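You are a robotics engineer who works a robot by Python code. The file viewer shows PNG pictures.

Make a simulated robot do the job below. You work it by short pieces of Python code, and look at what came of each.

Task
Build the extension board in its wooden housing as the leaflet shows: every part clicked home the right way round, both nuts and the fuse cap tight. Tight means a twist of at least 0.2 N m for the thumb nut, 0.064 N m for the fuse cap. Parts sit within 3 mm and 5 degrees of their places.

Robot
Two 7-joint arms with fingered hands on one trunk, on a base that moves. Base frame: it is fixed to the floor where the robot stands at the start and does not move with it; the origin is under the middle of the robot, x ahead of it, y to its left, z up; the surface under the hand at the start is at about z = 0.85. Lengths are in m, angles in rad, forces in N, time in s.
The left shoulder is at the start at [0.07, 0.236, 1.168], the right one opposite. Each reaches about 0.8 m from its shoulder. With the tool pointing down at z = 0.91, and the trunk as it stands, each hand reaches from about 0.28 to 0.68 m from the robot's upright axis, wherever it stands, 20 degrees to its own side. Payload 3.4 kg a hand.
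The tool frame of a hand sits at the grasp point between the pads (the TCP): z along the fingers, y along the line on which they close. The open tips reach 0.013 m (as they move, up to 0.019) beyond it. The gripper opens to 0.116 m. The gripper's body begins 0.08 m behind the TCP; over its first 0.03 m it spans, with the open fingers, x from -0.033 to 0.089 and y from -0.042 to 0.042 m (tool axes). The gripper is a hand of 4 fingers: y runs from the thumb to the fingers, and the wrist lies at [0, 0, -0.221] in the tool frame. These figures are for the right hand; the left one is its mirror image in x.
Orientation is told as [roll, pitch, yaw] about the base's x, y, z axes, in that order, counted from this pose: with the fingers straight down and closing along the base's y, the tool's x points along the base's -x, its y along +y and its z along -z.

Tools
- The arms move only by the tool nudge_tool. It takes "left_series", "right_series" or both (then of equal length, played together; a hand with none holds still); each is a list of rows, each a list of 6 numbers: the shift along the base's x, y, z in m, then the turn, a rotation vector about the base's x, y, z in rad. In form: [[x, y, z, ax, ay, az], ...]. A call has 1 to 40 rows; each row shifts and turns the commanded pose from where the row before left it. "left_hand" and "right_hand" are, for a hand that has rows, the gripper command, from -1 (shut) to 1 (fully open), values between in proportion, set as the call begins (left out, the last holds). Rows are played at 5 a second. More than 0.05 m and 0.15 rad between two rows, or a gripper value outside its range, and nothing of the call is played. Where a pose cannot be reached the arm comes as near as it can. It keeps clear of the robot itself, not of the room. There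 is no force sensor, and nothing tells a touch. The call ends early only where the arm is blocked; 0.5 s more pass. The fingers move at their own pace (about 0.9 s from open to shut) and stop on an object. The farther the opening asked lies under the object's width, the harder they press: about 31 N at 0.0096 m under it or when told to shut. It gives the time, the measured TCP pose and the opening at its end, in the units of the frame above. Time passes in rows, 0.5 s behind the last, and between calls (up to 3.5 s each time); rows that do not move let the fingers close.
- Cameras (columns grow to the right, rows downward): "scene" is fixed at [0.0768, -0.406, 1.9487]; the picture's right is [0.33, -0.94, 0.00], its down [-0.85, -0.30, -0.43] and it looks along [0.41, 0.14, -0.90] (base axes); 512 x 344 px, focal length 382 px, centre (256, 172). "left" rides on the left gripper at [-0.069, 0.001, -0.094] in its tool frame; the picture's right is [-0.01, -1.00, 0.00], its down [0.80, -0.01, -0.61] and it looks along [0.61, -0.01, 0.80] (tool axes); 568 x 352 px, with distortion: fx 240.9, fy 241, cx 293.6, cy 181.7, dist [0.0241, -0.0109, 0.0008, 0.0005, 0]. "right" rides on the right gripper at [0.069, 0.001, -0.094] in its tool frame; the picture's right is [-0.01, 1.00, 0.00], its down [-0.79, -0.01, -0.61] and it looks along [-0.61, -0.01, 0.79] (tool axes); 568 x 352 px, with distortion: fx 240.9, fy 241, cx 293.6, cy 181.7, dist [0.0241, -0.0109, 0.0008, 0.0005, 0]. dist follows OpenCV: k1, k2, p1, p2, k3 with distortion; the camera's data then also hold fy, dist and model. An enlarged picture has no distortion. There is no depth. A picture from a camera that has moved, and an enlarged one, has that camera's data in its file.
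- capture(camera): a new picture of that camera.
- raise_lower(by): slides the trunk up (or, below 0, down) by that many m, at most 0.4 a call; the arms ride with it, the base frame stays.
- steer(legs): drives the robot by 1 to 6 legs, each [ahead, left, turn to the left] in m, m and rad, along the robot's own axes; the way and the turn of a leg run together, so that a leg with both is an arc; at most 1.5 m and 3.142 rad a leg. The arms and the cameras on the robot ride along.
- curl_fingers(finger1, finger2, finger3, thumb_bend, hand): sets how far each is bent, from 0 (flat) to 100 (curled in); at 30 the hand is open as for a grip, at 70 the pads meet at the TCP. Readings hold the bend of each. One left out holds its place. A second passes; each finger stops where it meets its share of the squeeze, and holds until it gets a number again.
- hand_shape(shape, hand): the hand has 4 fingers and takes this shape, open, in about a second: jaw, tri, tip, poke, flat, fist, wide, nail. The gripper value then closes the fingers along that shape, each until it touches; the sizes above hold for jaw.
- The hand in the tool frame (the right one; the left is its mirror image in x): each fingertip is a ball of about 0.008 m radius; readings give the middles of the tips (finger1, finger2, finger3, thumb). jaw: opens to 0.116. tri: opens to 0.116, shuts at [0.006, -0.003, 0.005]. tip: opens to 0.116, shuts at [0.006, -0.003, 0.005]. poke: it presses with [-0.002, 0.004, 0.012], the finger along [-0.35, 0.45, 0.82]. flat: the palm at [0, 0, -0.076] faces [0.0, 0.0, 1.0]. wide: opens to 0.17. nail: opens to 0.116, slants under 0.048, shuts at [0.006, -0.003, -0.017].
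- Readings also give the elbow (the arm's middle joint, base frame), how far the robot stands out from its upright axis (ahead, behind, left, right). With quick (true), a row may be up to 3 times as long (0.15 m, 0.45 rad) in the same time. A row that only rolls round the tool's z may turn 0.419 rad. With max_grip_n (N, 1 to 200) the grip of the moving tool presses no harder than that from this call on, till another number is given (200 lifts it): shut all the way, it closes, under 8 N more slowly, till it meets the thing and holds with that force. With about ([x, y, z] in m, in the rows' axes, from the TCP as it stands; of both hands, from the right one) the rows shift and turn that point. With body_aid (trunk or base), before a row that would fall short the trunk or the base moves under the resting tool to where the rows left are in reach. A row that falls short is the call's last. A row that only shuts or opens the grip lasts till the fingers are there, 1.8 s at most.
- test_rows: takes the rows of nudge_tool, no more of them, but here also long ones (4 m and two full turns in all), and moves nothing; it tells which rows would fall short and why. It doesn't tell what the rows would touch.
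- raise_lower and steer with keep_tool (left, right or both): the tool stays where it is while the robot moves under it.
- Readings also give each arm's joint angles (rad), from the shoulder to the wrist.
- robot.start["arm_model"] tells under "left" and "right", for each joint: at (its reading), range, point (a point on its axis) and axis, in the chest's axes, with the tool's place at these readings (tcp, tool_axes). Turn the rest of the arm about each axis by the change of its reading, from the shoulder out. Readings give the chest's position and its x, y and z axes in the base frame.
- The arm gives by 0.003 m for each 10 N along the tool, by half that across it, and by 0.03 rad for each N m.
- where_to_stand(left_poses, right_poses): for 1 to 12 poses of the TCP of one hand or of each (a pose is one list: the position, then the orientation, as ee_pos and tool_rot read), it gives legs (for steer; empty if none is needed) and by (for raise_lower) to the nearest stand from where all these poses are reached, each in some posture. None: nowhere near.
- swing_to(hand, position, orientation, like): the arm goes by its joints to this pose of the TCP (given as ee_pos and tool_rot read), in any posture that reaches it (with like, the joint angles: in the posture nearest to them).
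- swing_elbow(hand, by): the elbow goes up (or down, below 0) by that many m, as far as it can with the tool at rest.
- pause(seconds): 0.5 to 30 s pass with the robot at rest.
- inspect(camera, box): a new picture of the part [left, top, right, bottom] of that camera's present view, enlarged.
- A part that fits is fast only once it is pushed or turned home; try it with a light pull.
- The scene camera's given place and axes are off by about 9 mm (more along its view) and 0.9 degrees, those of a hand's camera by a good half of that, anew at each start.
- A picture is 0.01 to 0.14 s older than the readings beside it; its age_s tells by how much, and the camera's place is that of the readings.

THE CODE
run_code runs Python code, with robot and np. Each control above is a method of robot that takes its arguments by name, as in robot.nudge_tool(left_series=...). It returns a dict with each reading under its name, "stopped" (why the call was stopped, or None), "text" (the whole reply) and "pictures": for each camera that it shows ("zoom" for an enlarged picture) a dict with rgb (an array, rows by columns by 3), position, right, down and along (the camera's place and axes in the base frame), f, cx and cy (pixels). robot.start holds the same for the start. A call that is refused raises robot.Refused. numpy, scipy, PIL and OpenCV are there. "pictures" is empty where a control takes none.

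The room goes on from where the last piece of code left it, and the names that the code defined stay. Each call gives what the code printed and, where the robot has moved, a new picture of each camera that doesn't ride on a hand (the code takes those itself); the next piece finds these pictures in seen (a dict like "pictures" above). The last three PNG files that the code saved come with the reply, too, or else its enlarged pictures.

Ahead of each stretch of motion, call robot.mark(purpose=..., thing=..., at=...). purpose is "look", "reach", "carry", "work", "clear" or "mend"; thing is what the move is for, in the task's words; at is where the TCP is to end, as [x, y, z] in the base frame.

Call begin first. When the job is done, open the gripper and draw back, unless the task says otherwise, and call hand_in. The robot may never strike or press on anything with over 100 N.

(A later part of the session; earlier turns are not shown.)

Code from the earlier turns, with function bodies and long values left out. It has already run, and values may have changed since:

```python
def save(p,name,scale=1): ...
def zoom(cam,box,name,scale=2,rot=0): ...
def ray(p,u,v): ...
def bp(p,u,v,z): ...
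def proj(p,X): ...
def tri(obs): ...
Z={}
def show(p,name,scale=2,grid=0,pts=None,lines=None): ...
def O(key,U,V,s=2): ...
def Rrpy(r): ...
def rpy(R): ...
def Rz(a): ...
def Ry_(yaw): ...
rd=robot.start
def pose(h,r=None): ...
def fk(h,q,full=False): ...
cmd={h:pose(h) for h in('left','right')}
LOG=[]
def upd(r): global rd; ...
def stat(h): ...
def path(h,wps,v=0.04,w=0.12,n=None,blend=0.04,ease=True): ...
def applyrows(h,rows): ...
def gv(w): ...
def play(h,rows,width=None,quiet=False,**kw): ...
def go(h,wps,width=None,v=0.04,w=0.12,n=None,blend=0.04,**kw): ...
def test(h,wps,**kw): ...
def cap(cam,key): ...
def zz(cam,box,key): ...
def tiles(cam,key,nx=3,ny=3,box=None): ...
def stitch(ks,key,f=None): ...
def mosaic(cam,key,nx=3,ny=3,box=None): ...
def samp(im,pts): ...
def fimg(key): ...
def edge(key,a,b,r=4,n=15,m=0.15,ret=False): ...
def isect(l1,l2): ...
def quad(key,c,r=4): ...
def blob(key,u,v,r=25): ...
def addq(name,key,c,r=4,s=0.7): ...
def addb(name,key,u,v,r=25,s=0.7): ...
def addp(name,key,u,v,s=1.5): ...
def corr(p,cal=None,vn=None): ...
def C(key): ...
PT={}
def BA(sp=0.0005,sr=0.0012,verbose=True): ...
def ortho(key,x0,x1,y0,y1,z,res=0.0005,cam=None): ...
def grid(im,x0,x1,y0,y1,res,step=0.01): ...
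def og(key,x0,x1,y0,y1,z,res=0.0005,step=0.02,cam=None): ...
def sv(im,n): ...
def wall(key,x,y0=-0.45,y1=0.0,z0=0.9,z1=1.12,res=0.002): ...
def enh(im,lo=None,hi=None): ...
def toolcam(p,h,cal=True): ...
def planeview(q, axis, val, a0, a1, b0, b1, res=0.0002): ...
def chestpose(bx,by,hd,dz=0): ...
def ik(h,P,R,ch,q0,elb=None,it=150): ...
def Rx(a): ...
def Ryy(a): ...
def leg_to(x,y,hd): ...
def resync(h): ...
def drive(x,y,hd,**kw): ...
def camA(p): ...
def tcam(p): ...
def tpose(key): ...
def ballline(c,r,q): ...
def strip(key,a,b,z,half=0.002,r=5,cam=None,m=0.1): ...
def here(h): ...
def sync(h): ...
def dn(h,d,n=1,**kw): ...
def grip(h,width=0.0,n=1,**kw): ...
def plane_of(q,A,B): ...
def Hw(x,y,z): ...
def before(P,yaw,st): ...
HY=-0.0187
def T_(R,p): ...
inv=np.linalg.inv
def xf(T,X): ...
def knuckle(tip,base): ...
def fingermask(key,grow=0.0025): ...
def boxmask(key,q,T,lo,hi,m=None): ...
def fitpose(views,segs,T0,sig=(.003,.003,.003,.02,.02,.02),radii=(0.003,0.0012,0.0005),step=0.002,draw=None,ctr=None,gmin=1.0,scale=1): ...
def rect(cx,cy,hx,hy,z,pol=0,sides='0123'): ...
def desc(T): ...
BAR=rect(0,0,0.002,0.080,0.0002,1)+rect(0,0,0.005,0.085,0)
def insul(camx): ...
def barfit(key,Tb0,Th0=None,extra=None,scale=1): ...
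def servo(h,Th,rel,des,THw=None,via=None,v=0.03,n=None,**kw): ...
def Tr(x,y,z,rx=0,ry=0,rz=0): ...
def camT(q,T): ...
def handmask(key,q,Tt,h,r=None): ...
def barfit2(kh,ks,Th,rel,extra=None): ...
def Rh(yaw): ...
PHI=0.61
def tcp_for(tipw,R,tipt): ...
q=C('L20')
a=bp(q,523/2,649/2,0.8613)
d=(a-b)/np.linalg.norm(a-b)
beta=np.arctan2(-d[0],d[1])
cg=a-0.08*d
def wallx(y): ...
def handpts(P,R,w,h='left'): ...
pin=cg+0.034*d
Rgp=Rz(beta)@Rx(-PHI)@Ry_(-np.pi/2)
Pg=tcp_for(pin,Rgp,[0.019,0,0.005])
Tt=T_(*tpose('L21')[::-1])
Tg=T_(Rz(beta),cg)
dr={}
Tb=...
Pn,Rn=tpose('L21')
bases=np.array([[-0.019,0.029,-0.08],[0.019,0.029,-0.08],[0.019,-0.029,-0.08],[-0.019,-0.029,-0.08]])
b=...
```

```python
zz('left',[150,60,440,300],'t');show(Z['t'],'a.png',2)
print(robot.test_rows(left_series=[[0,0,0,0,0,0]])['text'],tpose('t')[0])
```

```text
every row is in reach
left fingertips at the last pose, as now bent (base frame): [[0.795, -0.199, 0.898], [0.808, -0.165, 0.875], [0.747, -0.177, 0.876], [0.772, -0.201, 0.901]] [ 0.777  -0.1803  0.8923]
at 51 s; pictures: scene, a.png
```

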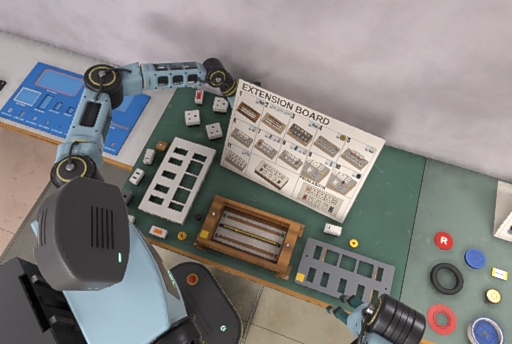

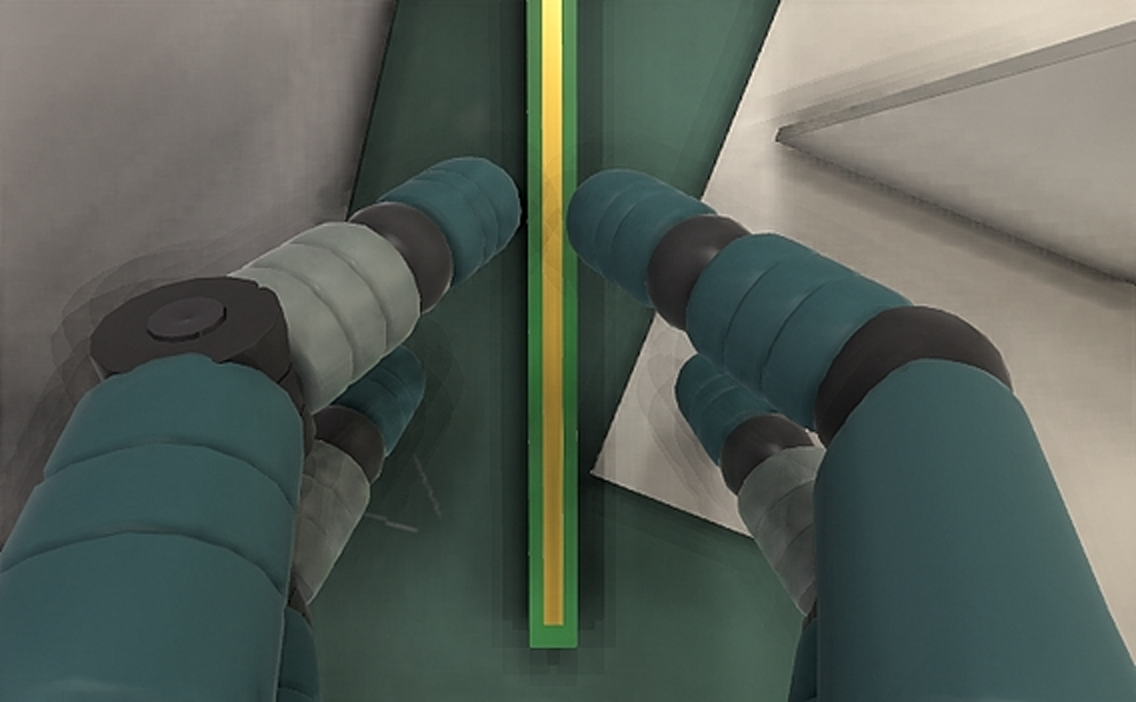

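```python
cmd['left']=(Pn,Rn)
upd(robot.nudge_tool(left_series=[[0.]*6],left_hand=gv(0.017),max_grip_n=25));print(rd['left_shape'],rd['left_fingertips'])
zz('left',[150,60,440,300],'t');show(Z['t'],'a.png',2)
```

```text
jaw [[-0.0193, 0.0162, 0.0055], [0.0186, 0.0169, 0.0042], [0.0184, -0.0173, 0.0052], [-0.0177, -0.0156, 0.0045]]
at 52 s; pictures: scene, a.png
```

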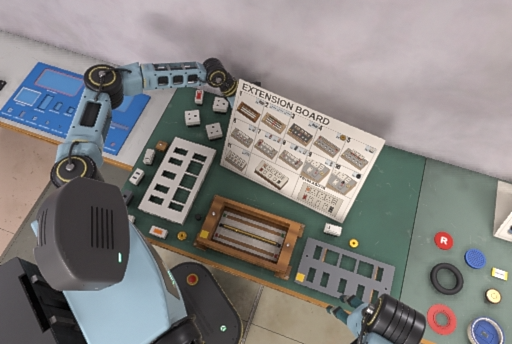

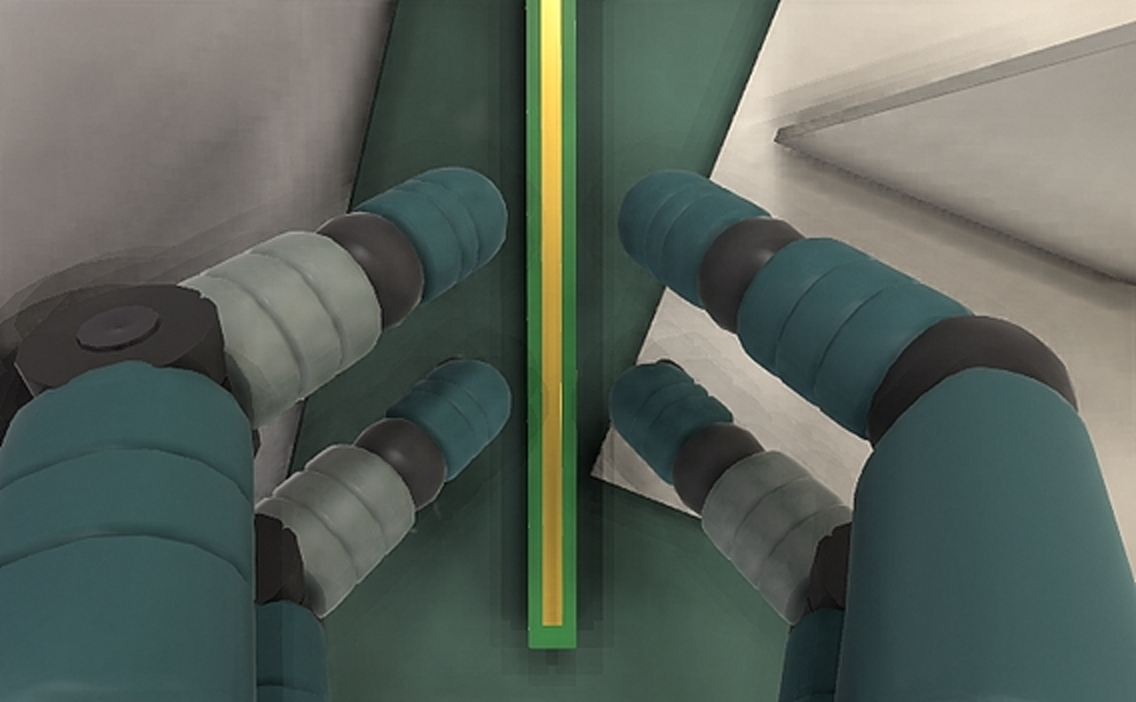

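```python
play('left',[[0.0007,0,-0.005,0,0,0.003],[0.0003,0,-0.007,0,0,0.003],[0,0,-0.004,0,0,0]])
def infit(key,Tb0,segs=BAR,sig=(.003,.003,.002,.01,.003,.03),radii=(0.0018,0.001,0.0004),name='a.png',**kw):
    dr={};T=fitpose([(key,tcam(Z[key]),fingermask(key))],segs,Tb0,sig=sig,radii=radii,draw=dr,**kw);sv(dr[key],name);return T
mosaic('left','L22',1,2,(200,0,390,330));Tt=T_(*tpose('L22')[::-1]);Tg=T_(Rz(0.2212),[0.78344,-0.20096,0.8615])
Tb=infit('L22',inv(Tt)@Tg)
print(desc(Tt@Tb),'lower pinch in bar frame',xf(inv(Tb),[[0.019,0,0.005]]+rd['left_fingertips']))
```

```text
left pos [ 0.7774 -0.1828  0.878 ] rot [-0.007 -0.613 -1.351] err mm [-0.6 -2.5  1.7] erot [-0.003  0.003  0.001] w 0.0165 q [1.424, 1.023, -1.705, 1.344, -1.248, 0.756, -2.159]
  fit n=323 med=0.020mm inl=1.00 dx=[ 0.4 -1.1  1.1  4.8 -0.1  0.3]
[ 784.05 -201.99  862.56] rv [  4.8   0.4 221.5] lower pinch in bar frame [[-0.0004  0.0336 -0.0001]
 [ 0.0159  0.0029  0.0224]
 [ 0.0165  0.0337  0.0007]
 [-0.0169  0.034   0.0003]
 [-0.016   0.004   0.0216]]
at 53 s; pictures: scene, a.png
```

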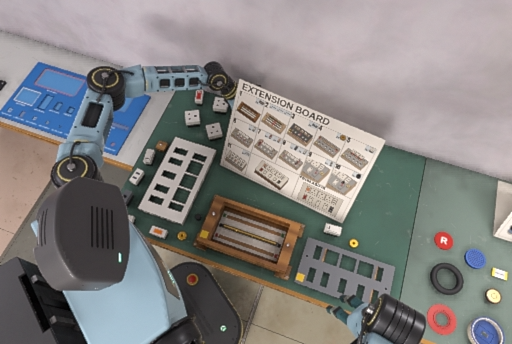

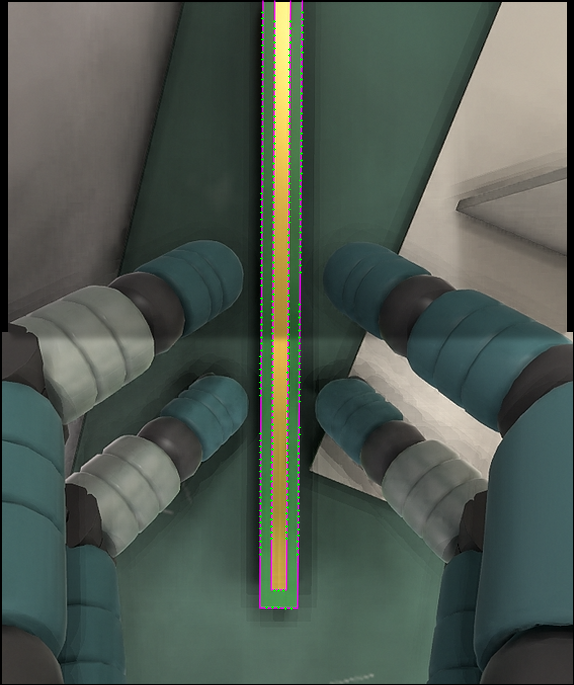

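```python
play('left',[[0,0,-0.001,0,0,0],[0]*6,[0]*6,[0]*6],width=0.0,max_grip_n=30);print(rd['left_fingertips'])
robot.mark(purpose='carry',thing='green bar',at=list(Hw(0.03,0.02,0.905)))
play('left',[[0,0,0.003,0,0,0],[-0.001,0.002,0.007,0,0,0],[-0.002,0.004,0.010,0,0,0],[-0.001,0.002,0.005,0,0,0]]);print(rd['left_fingertips'])
mosaic('left','L23',1,2,(200,0,390,330));Tt=T_(*tpose('L23')[::-1])
Tb=infit('L23',Tb,sig=(.003,.003,.003,.05,.003,.05))
print(desc(Tt@Tb),'lower pinch in bar frame',xf(inv(Tb),[[0.019,0,0.005]]+rd['left_fingertips']))
```

```text
left pos [ 0.7789 -0.1815  0.877 ] rot [-0.004 -0.61  -1.35 ] err mm [ 0.9 -1.2  1.7] erot [0.001 0.001 0.003] w 0.0018 q [1.422, 1.021, -1.705, 1.34, -1.248, 0.756, -2.162]
[[-0.0196, 0.0059, 0.0045], [0.0199, 0.0089, 0.004], [0.0194, -0.0098, 0.0038], [-0.0182, -0.0029, 0.0033]]
left pos [ 0.7734 -0.172   0.903 ] rot [-0.004 -0.61  -1.35 ] err mm [-0.6  0.3  2.7] erot [0.001 0.001 0.003] w 0.0018 q [1.471, 1.08, -1.693, 1.414, -1.271, 0.806, -2.121]
[[-0.0196, 0.0059, 0.0045], [0.0199, 0.0089, 0.004], [0.0194, -0.0098, 0.0038], [-0.0182, -0.0029, 0.0033]]
  fit n=209 med=0.020mm inl=1.00 dx=[-1.1  0.5  0.5 29.1  0.  -2.8]
[ 778.57 -191.95  888.53] rv [ 33.8   2.  218.8] lower pinch in bar frame [[ 0.0006  0.0331 -0.0015]
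 [ 0.0066  0.0026  0.0221]
 [ 0.0095  0.0344 -0.0013]
 [-0.0092  0.0342 -0.0007]
 [-0.0022  0.0044  0.0222]]
at 56 s; pictures: scene, a.png
```

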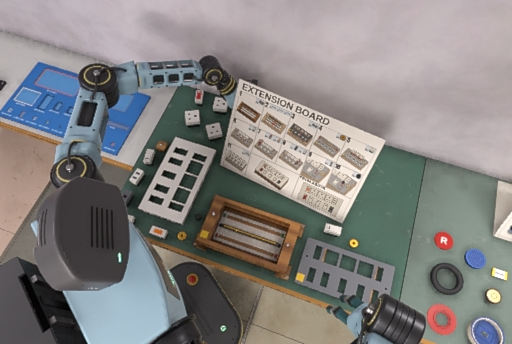

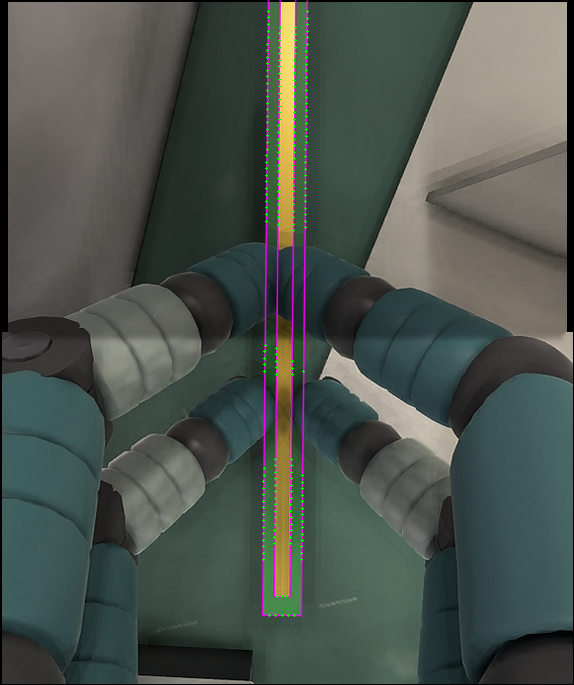

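```python
M=np.array([PT[n] for n in('gL','kL','rL','gR','kR','rR')]);print(M.mean(0),PT['yel'],PT['studL'],PT['studR'],(M[:3,0].mean()-M[3:,0].mean())/0.1834)
HC=np.r_[M.mean(0)[:2]+[0.0005,0],0];ZI=0.857;ZW=ZI+0.0355;TH=T_(Rz(HY),HC)
for key,pts in dict(mL10=[(700,440),(770,388)]).items():
    q=tcam(Z[key])
    for u,v in pts:
        o,d_=ray(q,u,v);print(o+d_*(-0.019-o[0])/d_[0])
def fingerspheres(w):
    S=[]
    for sx in(1,-1):
        for sy in(1,-1):
            t=np.array([sx*0.019,sy*(w/2+0.008),0.005]);b=np.array([sx*0.019,sy*0.029,-0.08]);k=knuckle(t,b)+[0,sy*0.001,0];u=(k-t)/np.linalg.norm(k-t);o=np.array([0,-u[2],u[1]])*1.0;o*=np.sign(o[1])*sy
            dj=t+u*0.018+o*0.002
            for s in np.linspace(0,1,6): S+=[(*(t+s*(dj-t)),0.009),(*(dj+s*(k-dj)),0.010),(*(k+s*(b-k)),0.0115)]
            S.append((*(t+[0,0,0.0115]),0.001))
    return np.array(S)
def wallclr(Ttool,w):
    S=fingerspheres(w);P=xf(Ttool,S[:,:3]);dx=0.0605-np.abs(P[:,0]);dy=0.102-np.abs(P[:,1]);dz=P[:,2]-ZW;dd=np.minimum(dx,dy)
    dist=np.where((dd>0)&(dz>0),np.hypot(dd,dz),np.maximum(dd,dz))
    return (dist-S[:,3]).min()
def bardes(gx,al,th,depth,end=-1,inset=0.0005):
    R=Rx(-end*al)@Ryy(th);e=np.array([0,end*0.085,-0.013]);return T_(R,np.array([gx,end*(0.085-inset),ZI-depth])-R@e)
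for al in(0.1,0.14,0.17,0.2):
    print(al,[(th,round(wallclr(bardes(0.032,al,-th,0.0025)@inv(Tb),0.004)*1000,1),round(wallclr(bardes(0.032,al,-th,0.0025)@inv(Tb),0.016)*1000,1)) for th in(0,0.05,0.1,0.15)])
```

```text
[ 0.3831 -0.2889  0.8579] [ 0.335  -0.1701  0.8934] [ 0.3992 -0.1744  0.9058] [ 0.3809 -0.4038  0.9059] 0.020301536601131195
[-0.019   0.0206 -0.0082]
[-0.019   0.0126  0.0081]
0.1 [(0, np.float64(-7.4), np.float64(-9.9)), (0.05, np.float64(-5.7), np.float64(-8.8)), (0.1, np.float64(-3.9), np.float64(-7.5)), (0.15, np.float64(-2.1), np.float64(-6.2))]
0.14 [(0, np.float64(-4.2), np.float64(-8.2)), (0.05, np.float64(-2.8), np.float64(-6.6)), (0.1, np.float64(-1.3), np.float64(-4.9)), (0.15, np.float64(0.2), np.float64(-3.1))]
0.17 [(0, np.float64(-2.5), np.float64(-5.1)), (0.05, np.float64(-0.9), np.float64(-3.5)), (0.1, np.float64(0.7), np.float64(-1.9)), (0.15, np.float64(2.3), np.float64(-0.3))]
0.2 [(0, np.float64(0.3), np.float64(-2.7)), (0.05, np.float64(1.8), np.float64(-1.2)), (0.1, np.float64(3.4), np.float64(0.2)), (0.15, np.float64(4.9), np.float64(1.7))]
at 56 s; pictures: none, as the robot has not moved
```

```python
ZI=0.858;ZW=ZI+0.0355;HY=-0.0195;TH=T_(Rz(HY),HC)
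Tend=TH@bardes(0.032,0.24,-0.08,-0.02,inset=0.003)@inv(Tb);print(Tend[:3,3],rpy(Tend[:3,:3]))
sync('left')
wps=[([0.757,-0.11,0.95],None),([0.73,0.0,0.98],Rx(-PHI)@Ry_(-1.5)),([0.60,0.01,0.995],None),([0.47,-0.14,0.995],Tend[:3,:3]),(Tend[:3,3]+[0,0,0.035],None),(Tend[:3,3],None)]
t=robot.test_rows(left_series=path('left',wps,blend=0.06))['text'];print(t)
if 'every row is in reach' in t:
    go('left',wps,blend=0.06);print(rd['left_elbow'])
    mosaic('left','L24',2,2,(130,0,460,330));Tb=infit('L24',Tb,sig=(.003,.003,.003,.06,.003,.05),radii=(0.003,0.0015,0.0008,0.0004))
    zz('scene',[205,200,290,258],'S24');show(Z['S24'],'b.png',2)
```

```text
[ 0.4144 -0.275   0.9293] [ 0.0791 -0.4033 -1.64  ]
left hand would fall short: row 13, 14, 15 (row 13: joint 4 at its end (1 is at the shoulder); short by 0.037 m and 0.052 rad; another posture of the arm reaches the last pose; with body_aid the robot looks for a place from which the rows are in reach)
left fingertips at the last pose, as now bent (base frame): [[0.419, -0.295, 0.933], [0.425, -0.261, 0.918], [0.406, -0.26, 0.916], [0.41, -0.294, 0.932]]
at 56 s; pictures: scene
```

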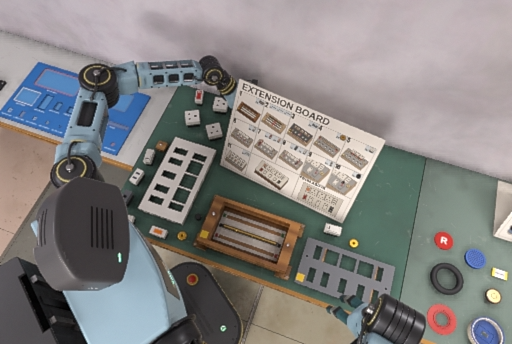

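```python
wps=[([0.757,-0.11,0.95],None),([0.73,0.0,0.98],Rx(-0.5)@Ry_(-1.5)),([0.62,0.0,0.99],Rx(-0.42)@Ry_(-1.57)),([0.535,-0.13,0.985],None),([0.46,-0.25,0.975],Tend[:3,:3]),(Tend[:3,3]+[0,0,0.03],None),(Tend[:3,3],None)]
t=robot.test_rows(left_series=path('left',wps,blend=0.06))['text'];print(t)
if 'every row is in reach' in t:
    go('left',wps,blend=0.06);print(rd['left_elbow'])
    mosaic('left','L24',2,2,(130,0,460,330));Tb=infit('L24',Tb,sig=(.003,.003,.003,.06,.003,.05),radii=(0.003,0.0015,0.0008,0.0004))
    zz('scene',[205,200,290,258],'S24');show(Z['S24'],'b.png',2)
```

```text
every row is in reach
left fingertips at the last pose, as now bent (base frame): [[0.419, -0.296, 0.933], [0.425, -0.261, 0.918], [0.406, -0.26, 0.917], [0.41, -0.294, 0.933]]
left pos [ 0.4132 -0.2754  0.9286] rot [ 0.08  -0.406 -1.641] err mm [-1.2 -0.4 -0.7] erot [-0.003 -0.001 -0.001] w 0.0018 q [1.58, 0.667, -1.709, 2.299, -1.977, 1.192, -0.862]
[0.5691, 0.067, 1.1664]
  fit n=210 med=0.023mm inl=1.00 dx=[-0.1 -0.1 -1.2 49.8  0.2 -7.1]
at 61 s; pictures: scene, a.png, b.png
```

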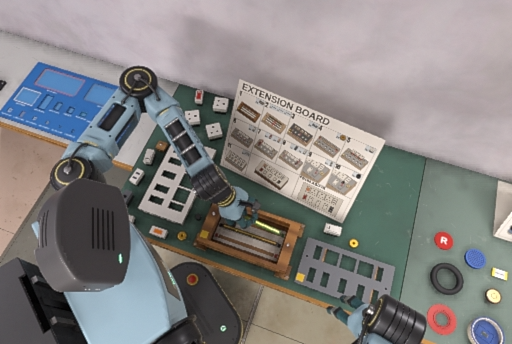

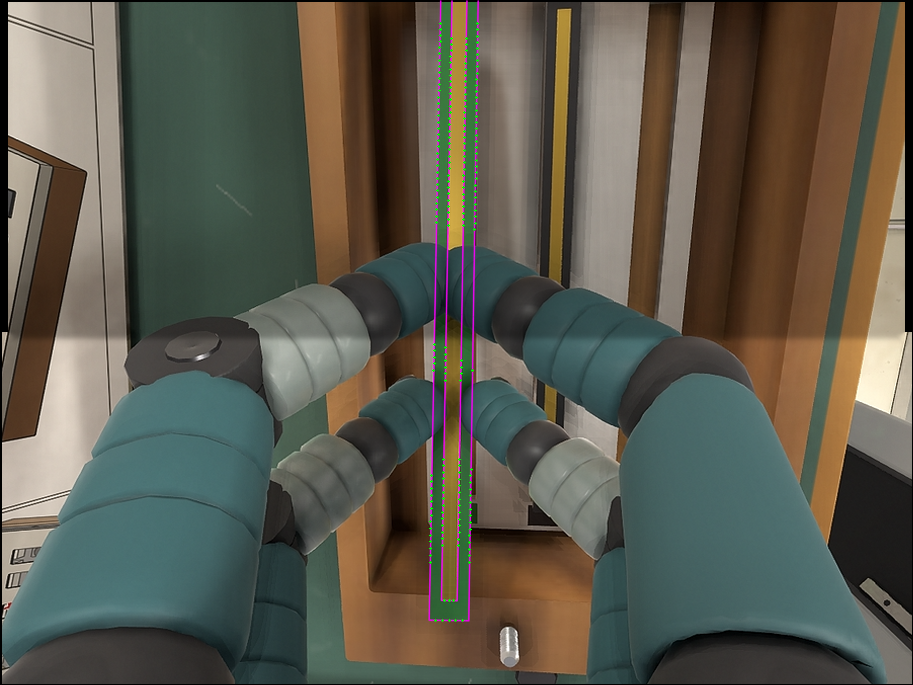

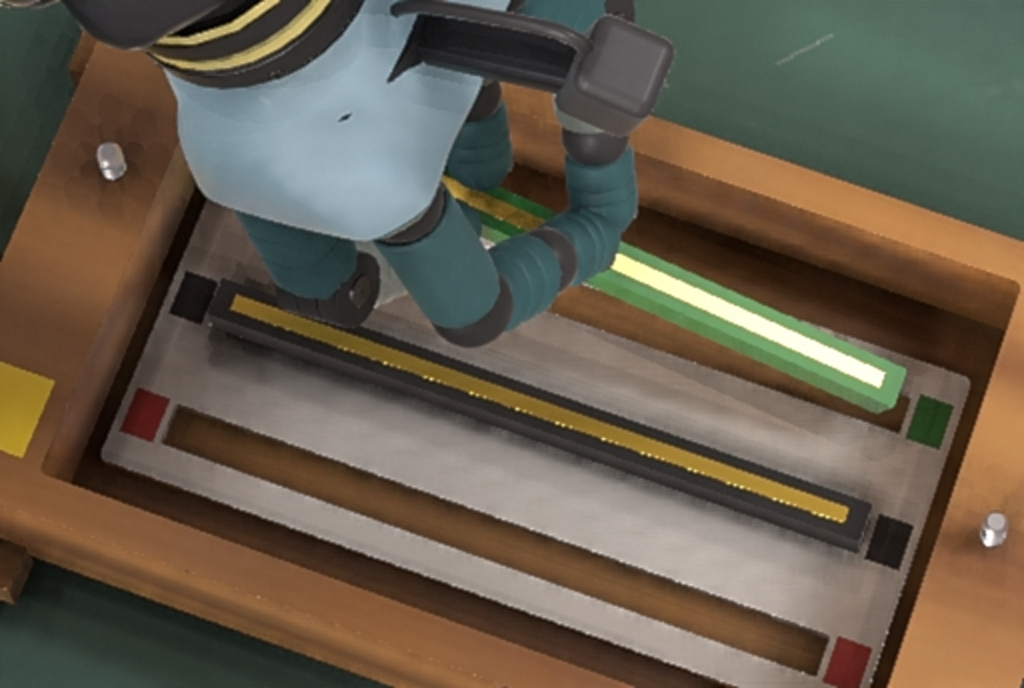

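```python
def visible(X,cam,occ,eps=0.0012):
    ok=np.ones(len(X),bool);d=cam-X;L=np.linalg.norm(d,axis=1,keepdims=True);d=d/L
    for T,lo,hi in occ:
        Ti=inv(T);o=xf(Ti,X+d*eps);dd=d@Ti[:3,:3].T;dd=np.where(np.abs(dd)<1e-9,1e-9,dd)
        t1=(np.array(lo)-o)/dd;t2=(np.array(hi)-o)/dd;tn=np.minimum(t1,t2).max(1);tf=np.maximum(t1,t2).min(1)
        ok&=~((tf>np.maximum(tn,0))&(tn<L[:,0]))
    return ok
def cull(segs,cam,occ,piece=0.008):
    out=[]
    for s in segs:
        a,b=np.array(s[0],float),np.array(s[1],float);n=max(int(round(np.linalg.norm(b-a)/piece)),1);P=np.linspace(a,b,n+1);v=visible(P,cam,occ);i=0
        while i<n:
            if v[i] and v[i+1]:
                j=i+1
                while j<n and v[j+1]: j+=1
                out.append((P[i],P[j],s[2] if len(s)>2 else 0));i=j
            else: i+=1
    return out
I4=np.eye(4);SEATED=[0.0]
def wallsocc(): return [(I4,(0.0605,-.14,.85),(.072,.14,ZW)),(I4,(-.072,-.14,.85),(-.0605,.14,ZW)),(I4,(-.072,.102,.85),(.072,.132,ZW)),(I4,(-.072,-.132,.85),(.072,-.102,ZW))]
def hmodel(cam,held=None):
    occ=wallsocc()+[(I4,(gx-.0058,-.0858,ZI-.004),(gx+.0058,.0858,ZI+.009)) for gx in SEATED]
    if held is not None: occ.append((held,(-.0065,-.087,-.0145),(.0065,.087,0.001)))
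    s=insul(cam[0])
    for gx in SEATED: s+=rect(gx,0,0.002,0.08,ZI+0.0092,1)
    return cull(s,cam,occ)
def barmeas(kh,ks,Tb,scale=2):
    h=Z[kh]['cam'];q=tcam(Z[kh]);m=fingermask(kh);dr={}
    Tb=fitpose([(kh,q,m)],BAR,Tb,sig=(.003,.003,.003,.05,.003,.04),radii=(0.002,0.001,0.0004),draw=dr)
    Tt=T_(*tpose(kh)[::-1]);Th=inv(Tt)@TH
    Th=fitpose([(kh,q,m)],hmodel(xf(inv(Th),q['position']),inv(Th)@Tb),Th,sig=(.002,.002,.001,.003,.003,.005),ctr=(0,0,ZI),draw=dr);sv(dr[kh],'a.png')
    rel=inv(Th)@Tb;print('1-view',desc(rel))
    if ks:
        qs=C(ks);dr={};ms=handmask(ks,qs,TH@inv(Th),h)
        Ts=fitpose([(ks,qs,ms)],hmodel(xf(inv(TH),qs['position']),rel),TH,sig=(.002,.002,.0002,.001,.001,.003),radii=(0.002,0.001),ctr=(0,0,ZI),draw=dr,scale=scale)
        segs=rect(0,0,0.002,0.080,0.0002,1)+rect(0,0,0.005,0.085,0,0,'012')
        rel=fitpose([(kh,camT(q,Th),m),(ks,camT(qs,Ts),ms)],segs,rel,sig=(.002,.003,.002,.03,.003,.02),radii=(0.002,0.001,0.0006),draw=dr,step=0.001,scale=scale);sv(dr[ks],'b.png')
    print('bar',desc(rel));print('ends (bottom)',np.round(xf(rel,[[0,-.085,-.013],[0,.085,-.013]])*1000-[0,0,ZI*1000],2).tolist(),'wall clr',round(wallclr(inv(Th),0.004)*1000,1),'tool',np.round(inv(Th)[:3,3]*1000,1))
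    return Th@rel,Th,rel
Tb,Th,rel=barmeas('L24','S24',Tb)
```

```text
fit n=210 med=0.023mm inl=0.99 dx=[ 0.  -0.  -0.   0.8  0.2  0. ]
  fit n=230 med=0.019mm inl=0.98 dx=[1.5 0.1 0.2 0.4 2.5 0.8]
1-view [ 30.09  -1.65 907.77] rv [287.5 -83.5 -14.6]
  fit n=521 med=0.138mm inl=0.75 dx=[-0.1 -0.2  0.3  0.4 -0.3  1.6]
  fit n=535 med=0.031mm inl=0.97 dx=[-0.  -0.1 -0.   2.4 -1.4  0.3]
bar [ 30.1   -1.71 907.71] rv [289.9 -85.  -14.4]
ends (bottom) [[31.04, -79.45, 12.98], [31.38, 83.44, 61.62]] wall clr 21.1 tool [ 29.6  15.3 927.5]
at 61 s; pictures: a.png, b.png
```

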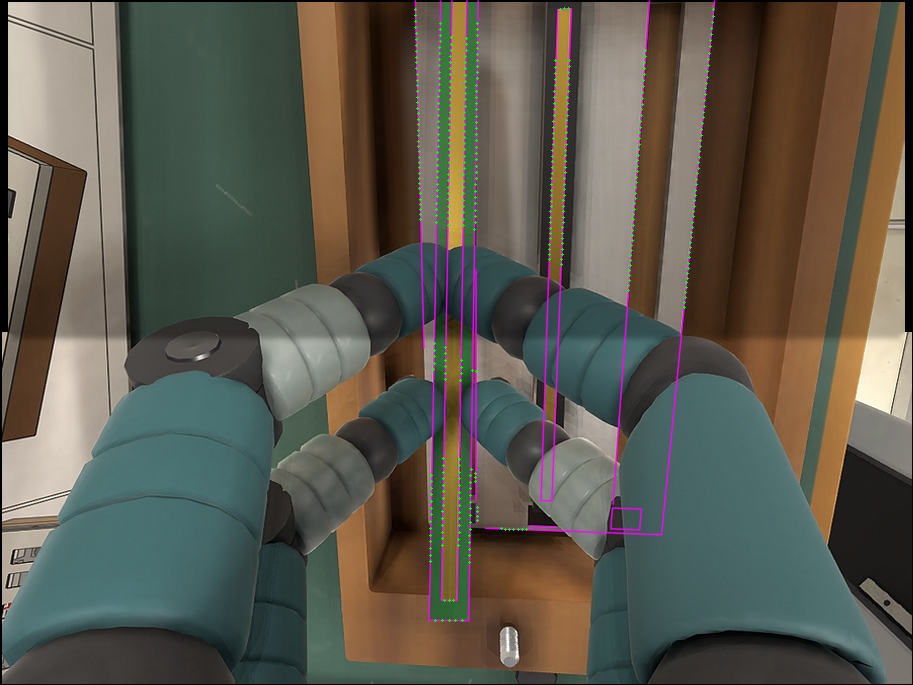

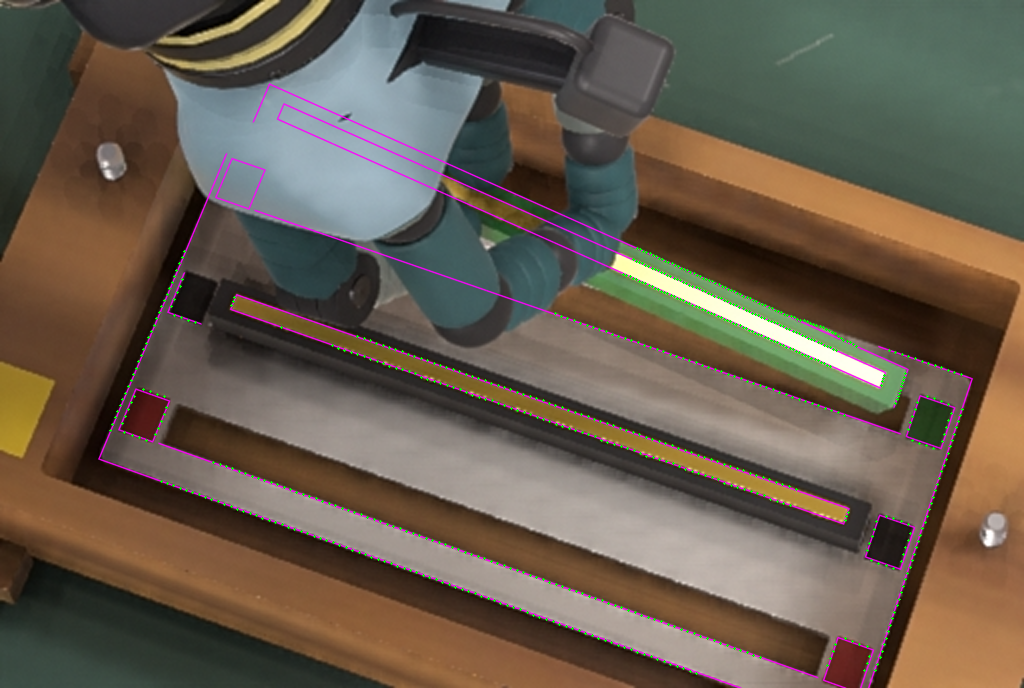

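```python
robot.mark(purpose='work',thing='green bar into its groove',at=list(Hw(0.031,0.012,0.909)))
sync('left')
play('left',[[0.0008,-0.001,-0.005,0,0,0],[0.0004,-0.001,-0.007,0,0,0],[0,0,-0.0035,0,0,0]])
mosaic('left','L25',2,2,(130,0,460,330));zz('scene',[205,200,290,258],'S25');Tb,Th,rel=barmeas('L25','S25',Tb)
```

```text
left pos [ 0.4153 -0.2769  0.9142] rot [ 0.08  -0.406 -1.641] err mm [-0.4 -0.3  1.7] erot [ 0.     0.001 -0.   ] w 0.0018 q [1.55, 0.66, -1.733, 2.276, -2.019, 1.169, -0.867]
  fit n=210 med=0.020mm inl=1.00 dx=[ -0.    0.1   0.4 -10.1   0.1  -2.1]
  fit n=252 med=0.022mm inl=0.98 dx=[ 1.  -1.4 -0.2 -0.2  4.   1.2]
1-view [ 33.21  -4.34 893.8 ] rv [282.1 -84.5 -17.4]
  fit n=507 med=0.140mm inl=0.77 dx=[-0.1 -0.2  0.3  0.4 -0.4  1.5]
  fit n=532 med=0.040mm inl=0.95 dx=[ 0.   0.5 -0.5 -7.2 -1.4 -0.1]
bar [ 33.28  -3.69 893.43] rv [274.9 -85.8 -18. ]
ends (bottom) [[33.9, -81.97, -0.14], [34.93, 81.62, 46.08]] wall clr 9.1 tool [ 32.8  12.6 913.2]
at 62 s; pictures: scene, a.png, b.png
```

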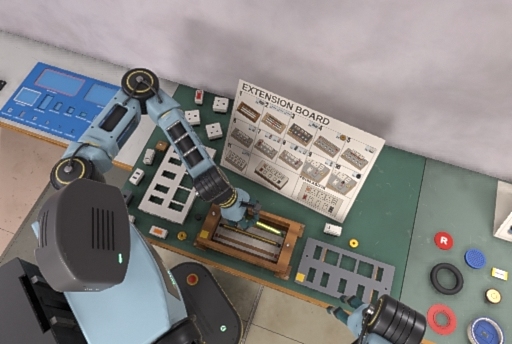

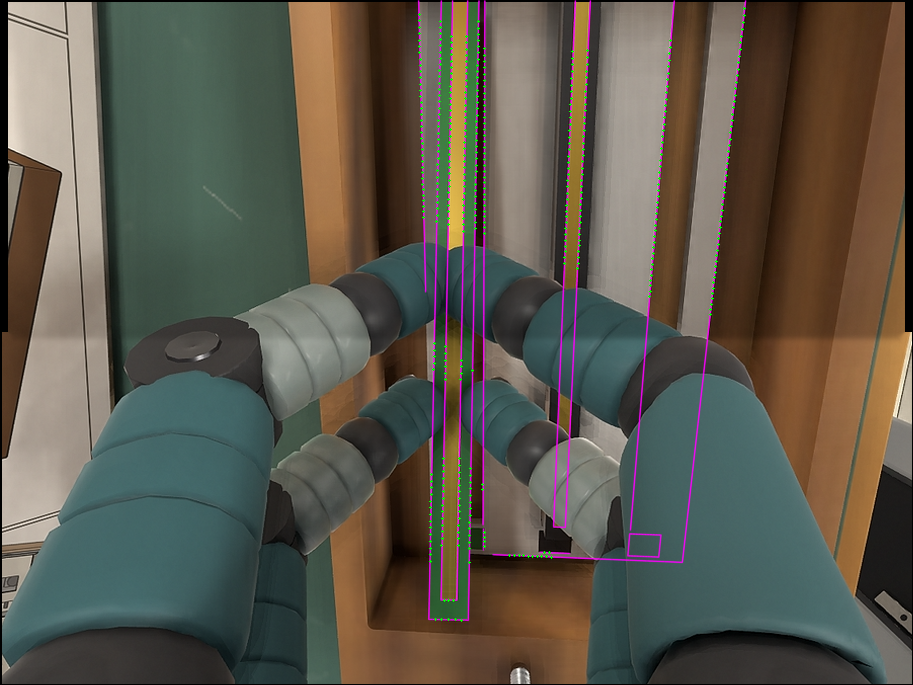

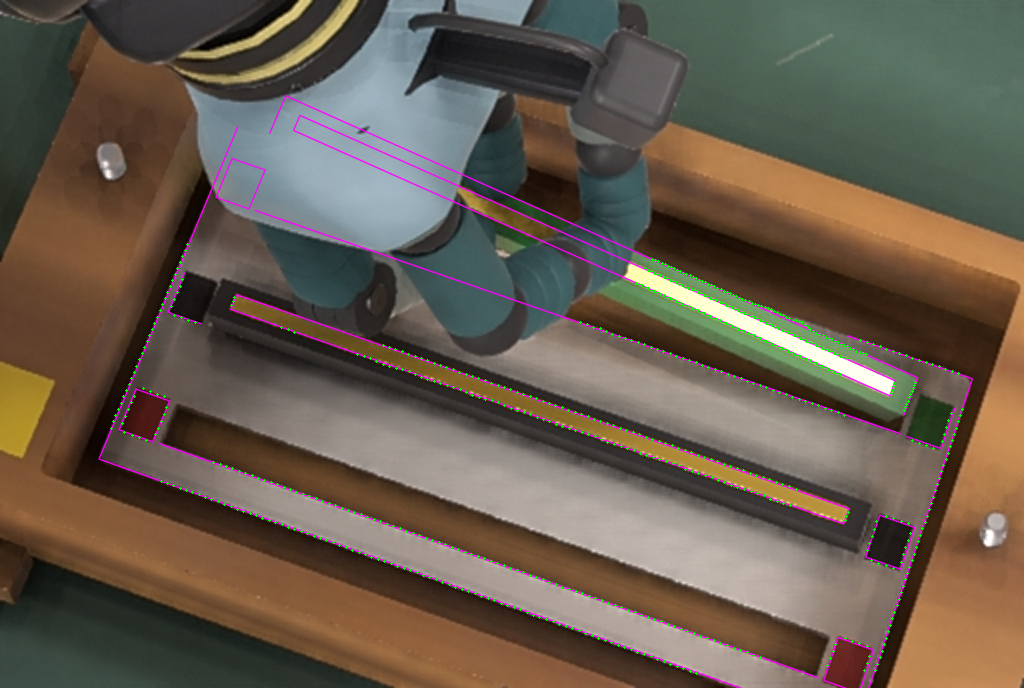

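```python
play('left',[[-0.001,0,-0.0005,0,0,0],[-0.001,0,-0.0007,0,0,0],[-0.0006,0,-0.0008,0,0,0],[0,0,-0.002,0,0,0]])
mosaic('left','L26',2,2,(130,0,460,330));zz('scene',[205,200,290,258],'S26');Tb,Th,rel=barmeas('L26','S26',Tb)
```

```text
left pos [ 0.4139 -0.2774  0.9106] rot [ 0.08  -0.406 -1.643] err mm [ 0.8 -0.8  2.1] erot [ 0.     0.001 -0.002] w 0.0018 q [1.543, 0.658, -1.74, 2.278, -2.035, 1.168, -0.859]
  fit n=209 med=0.022mm inl=1.00 dx=[ 0.  -0.4  0.6  0.8  0.2  1.5]
  fit n=255 med=0.027mm inl=0.98 dx=[ 1.9 -1.4  0.9 -1.3  2.2 -0.7]
1-view [ 31.64  -3.5  890.03] rv [273.6 -86.7 -16.2]
  fit n=493 med=0.141mm inl=0.76 dx=[-0.1 -0.3  0.3  0.3 -0.5  1.8]
  fit n=534 med=0.029mm inl=0.96 dx=[ 0.   0.1 -0.5  3.2 -0.7  0.2]
bar [ 31.69  -3.27 889.61] rv [276.7 -87.5 -16. ]
ends (bottom) [[32.52, -81.49, -4.1], [33.16, 82.03, 42.41]] wall clr 7.8 tool [ 31.1  13.4 909.4]
at 64 s; pictures: scene, a.png, b.png
```

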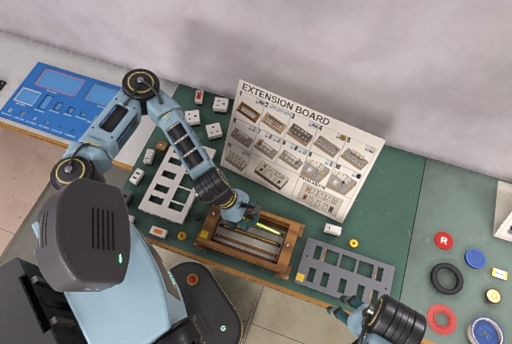

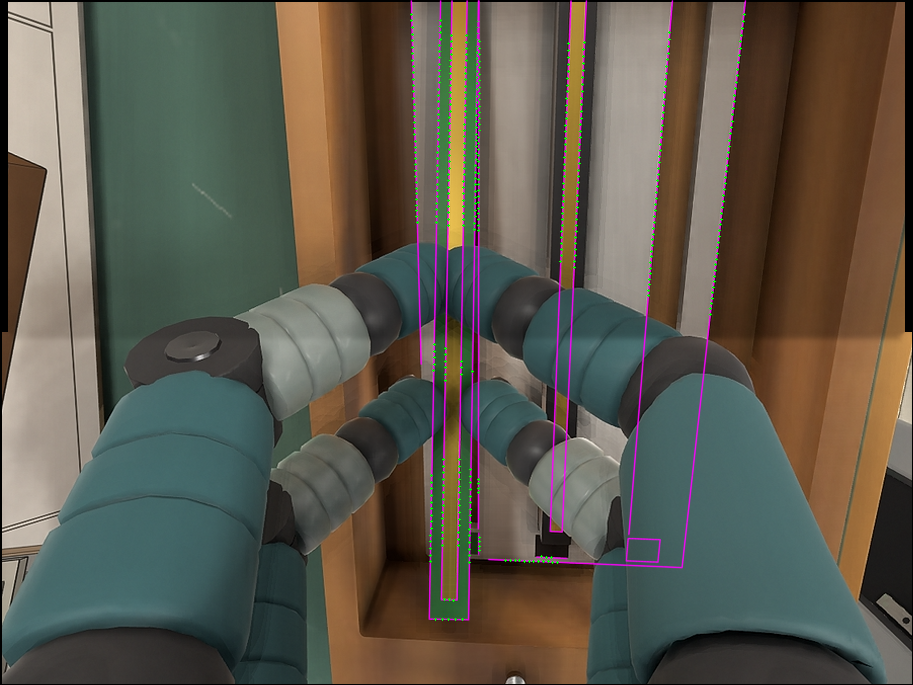

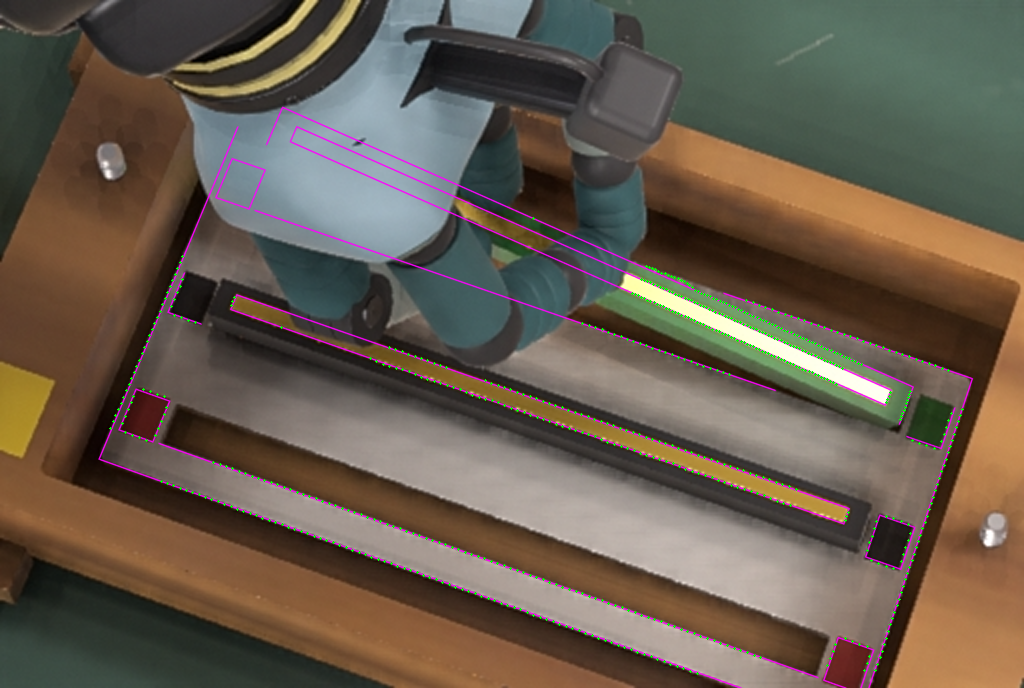

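```python
play('left',[[-0.0005,-0.001,-0.002,0,0,0],[-0.0004,-0.001,-0.0025,0,0,0],[0,-0.001,-0.002,0,0,0]])
mosaic('left','L27',2,2,(130,0,460,330));zz('scene',[205,200,290,258],'S27');Tb,Th,rel=barmeas('L27','S27',Tb@Tr(0,0,0.0017,rx=-0.05));print(wallclr(inv(Th),0.015))
```

```text
left pos [ 0.4121 -0.2791  0.9037] rot [ 0.08  -0.405 -1.64 ] err mm [-0.1  0.5  1.7] erot [0.001 0.001 0.001] w 0.0018 q [1.529, 0.639, -1.751, 2.265, -2.056, 1.166, -0.846]
  fit n=208 med=0.024mm inl=1.00 dx=[  0.7   0.5   0.3 -11.    0.2  21.1]
  fit n=225 med=0.019mm inl=1.00 dx=[ 1.9 -1.6  0.5 -0.2  4.1  1.1]
1-view [ 29.68  -4.28 885.12] rv [216.1 -87.3   4.7]
  fit n=456 med=0.140mm inl=0.73 dx=[-0.2 -0.8  0.3  0.2 -0.6  1.3]
  fit n=536 med=0.035mm inl=1.00 dx=[-0.  -0.1  0.1  2.9 -0.6  0.3]
bar [ 29.67  -4.42 885.16] rv [219.  -87.9   5. ]
ends (bottom) [[32.04, -84.56, -3.9], [29.56, 81.38, 32.94]] wall clr 4.6 tool [ 28.6  12.4 902.8]
0.0019165836261720755
at 64 s; pictures: scene, a.png, b.png
```

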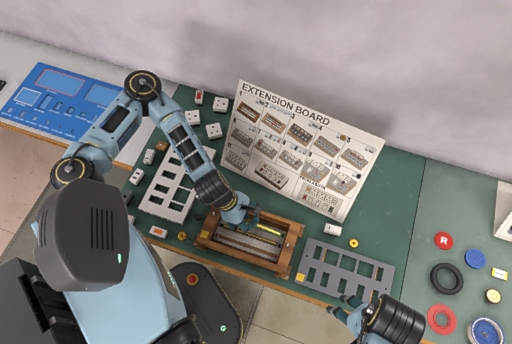

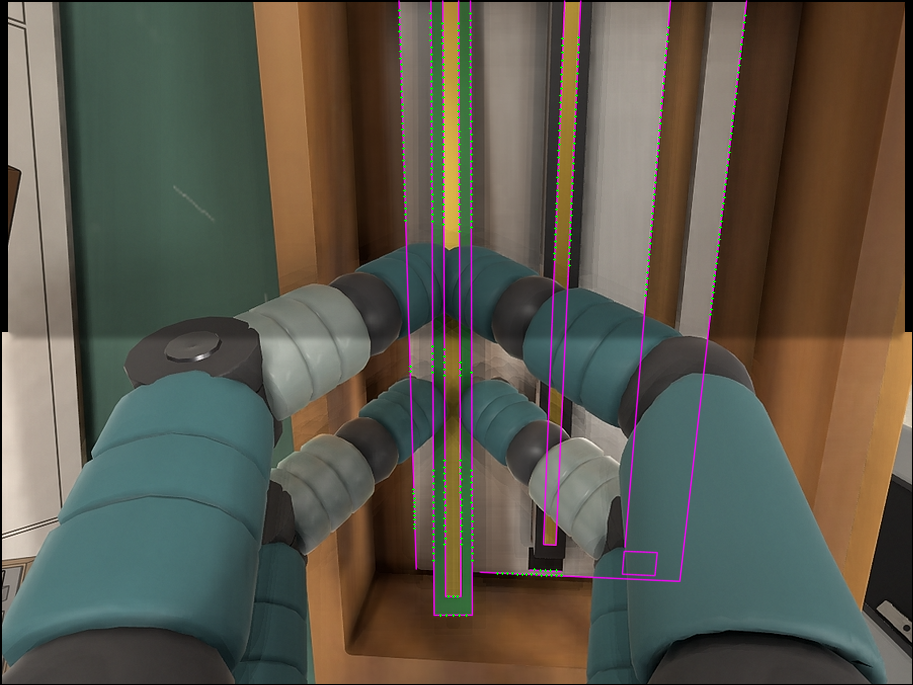

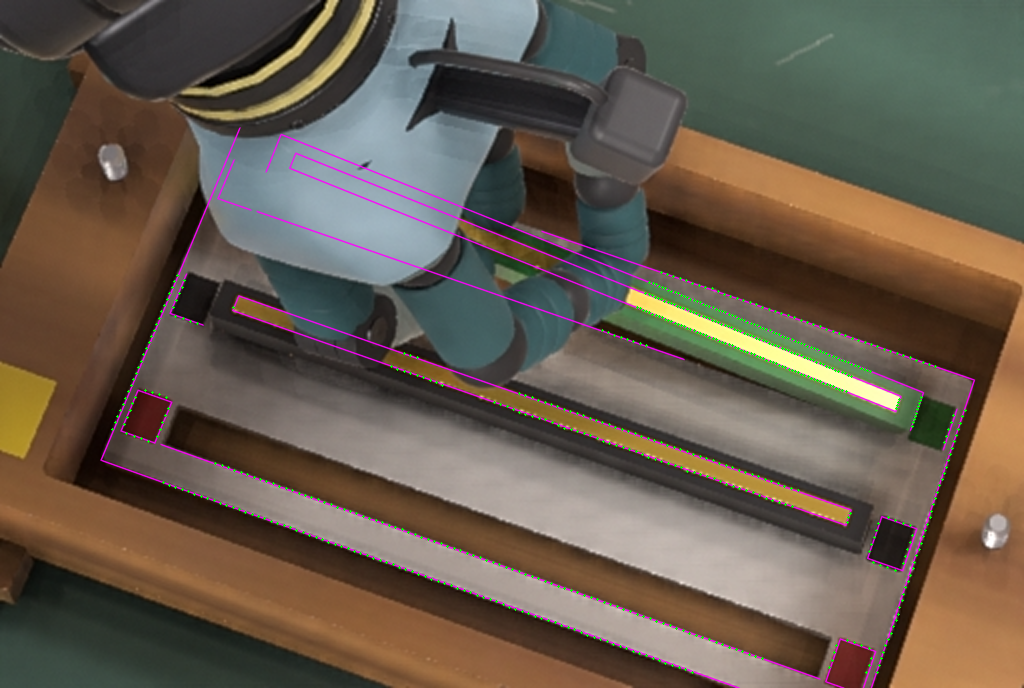

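```python
HC=HC+[0,-0.0005,0];TH=T_(Rz(HY),HC)
play('left',[[0.0012,0,0,0,0,0]])
play('left',[[0]*6,[0]*6],width=0.016);print(rd['left_fingertips'])
mosaic('left','L28',2,2,(130,0,460,330));zz('scene',[205,200,290,258],'S28');show(Z['L28'],'a.png',1);show(Z['S28'],'b.png',2)
```

```text
left pos [ 0.4124 -0.279   0.9034] rot [ 0.078 -0.405 -1.64 ] err mm [-1.   0.6  1.4] erot [ 0.001  0.003 -0.   ] w 0.0018 q [1.527, 0.639, -1.751, 2.264, -2.054, 1.166, -0.848]
left pos [ 0.4123 -0.2815  0.9017] rot [ 0.081 -0.405 -1.643] err mm [-1.1 -1.9 -0.3] erot [ 0.001 -0.    -0.002] w 0.0158 q [1.527, 0.639, -1.751, 2.26, -2.058, 1.161, -0.852]
[[-0.0195, 0.0161, 0.0053], [0.0188, 0.0165, 0.0045], [0.0191, -0.0166, 0.0051], [-0.017, -0.0154, 0.005]]
at 66 s; pictures: scene, a.png, b.png
```

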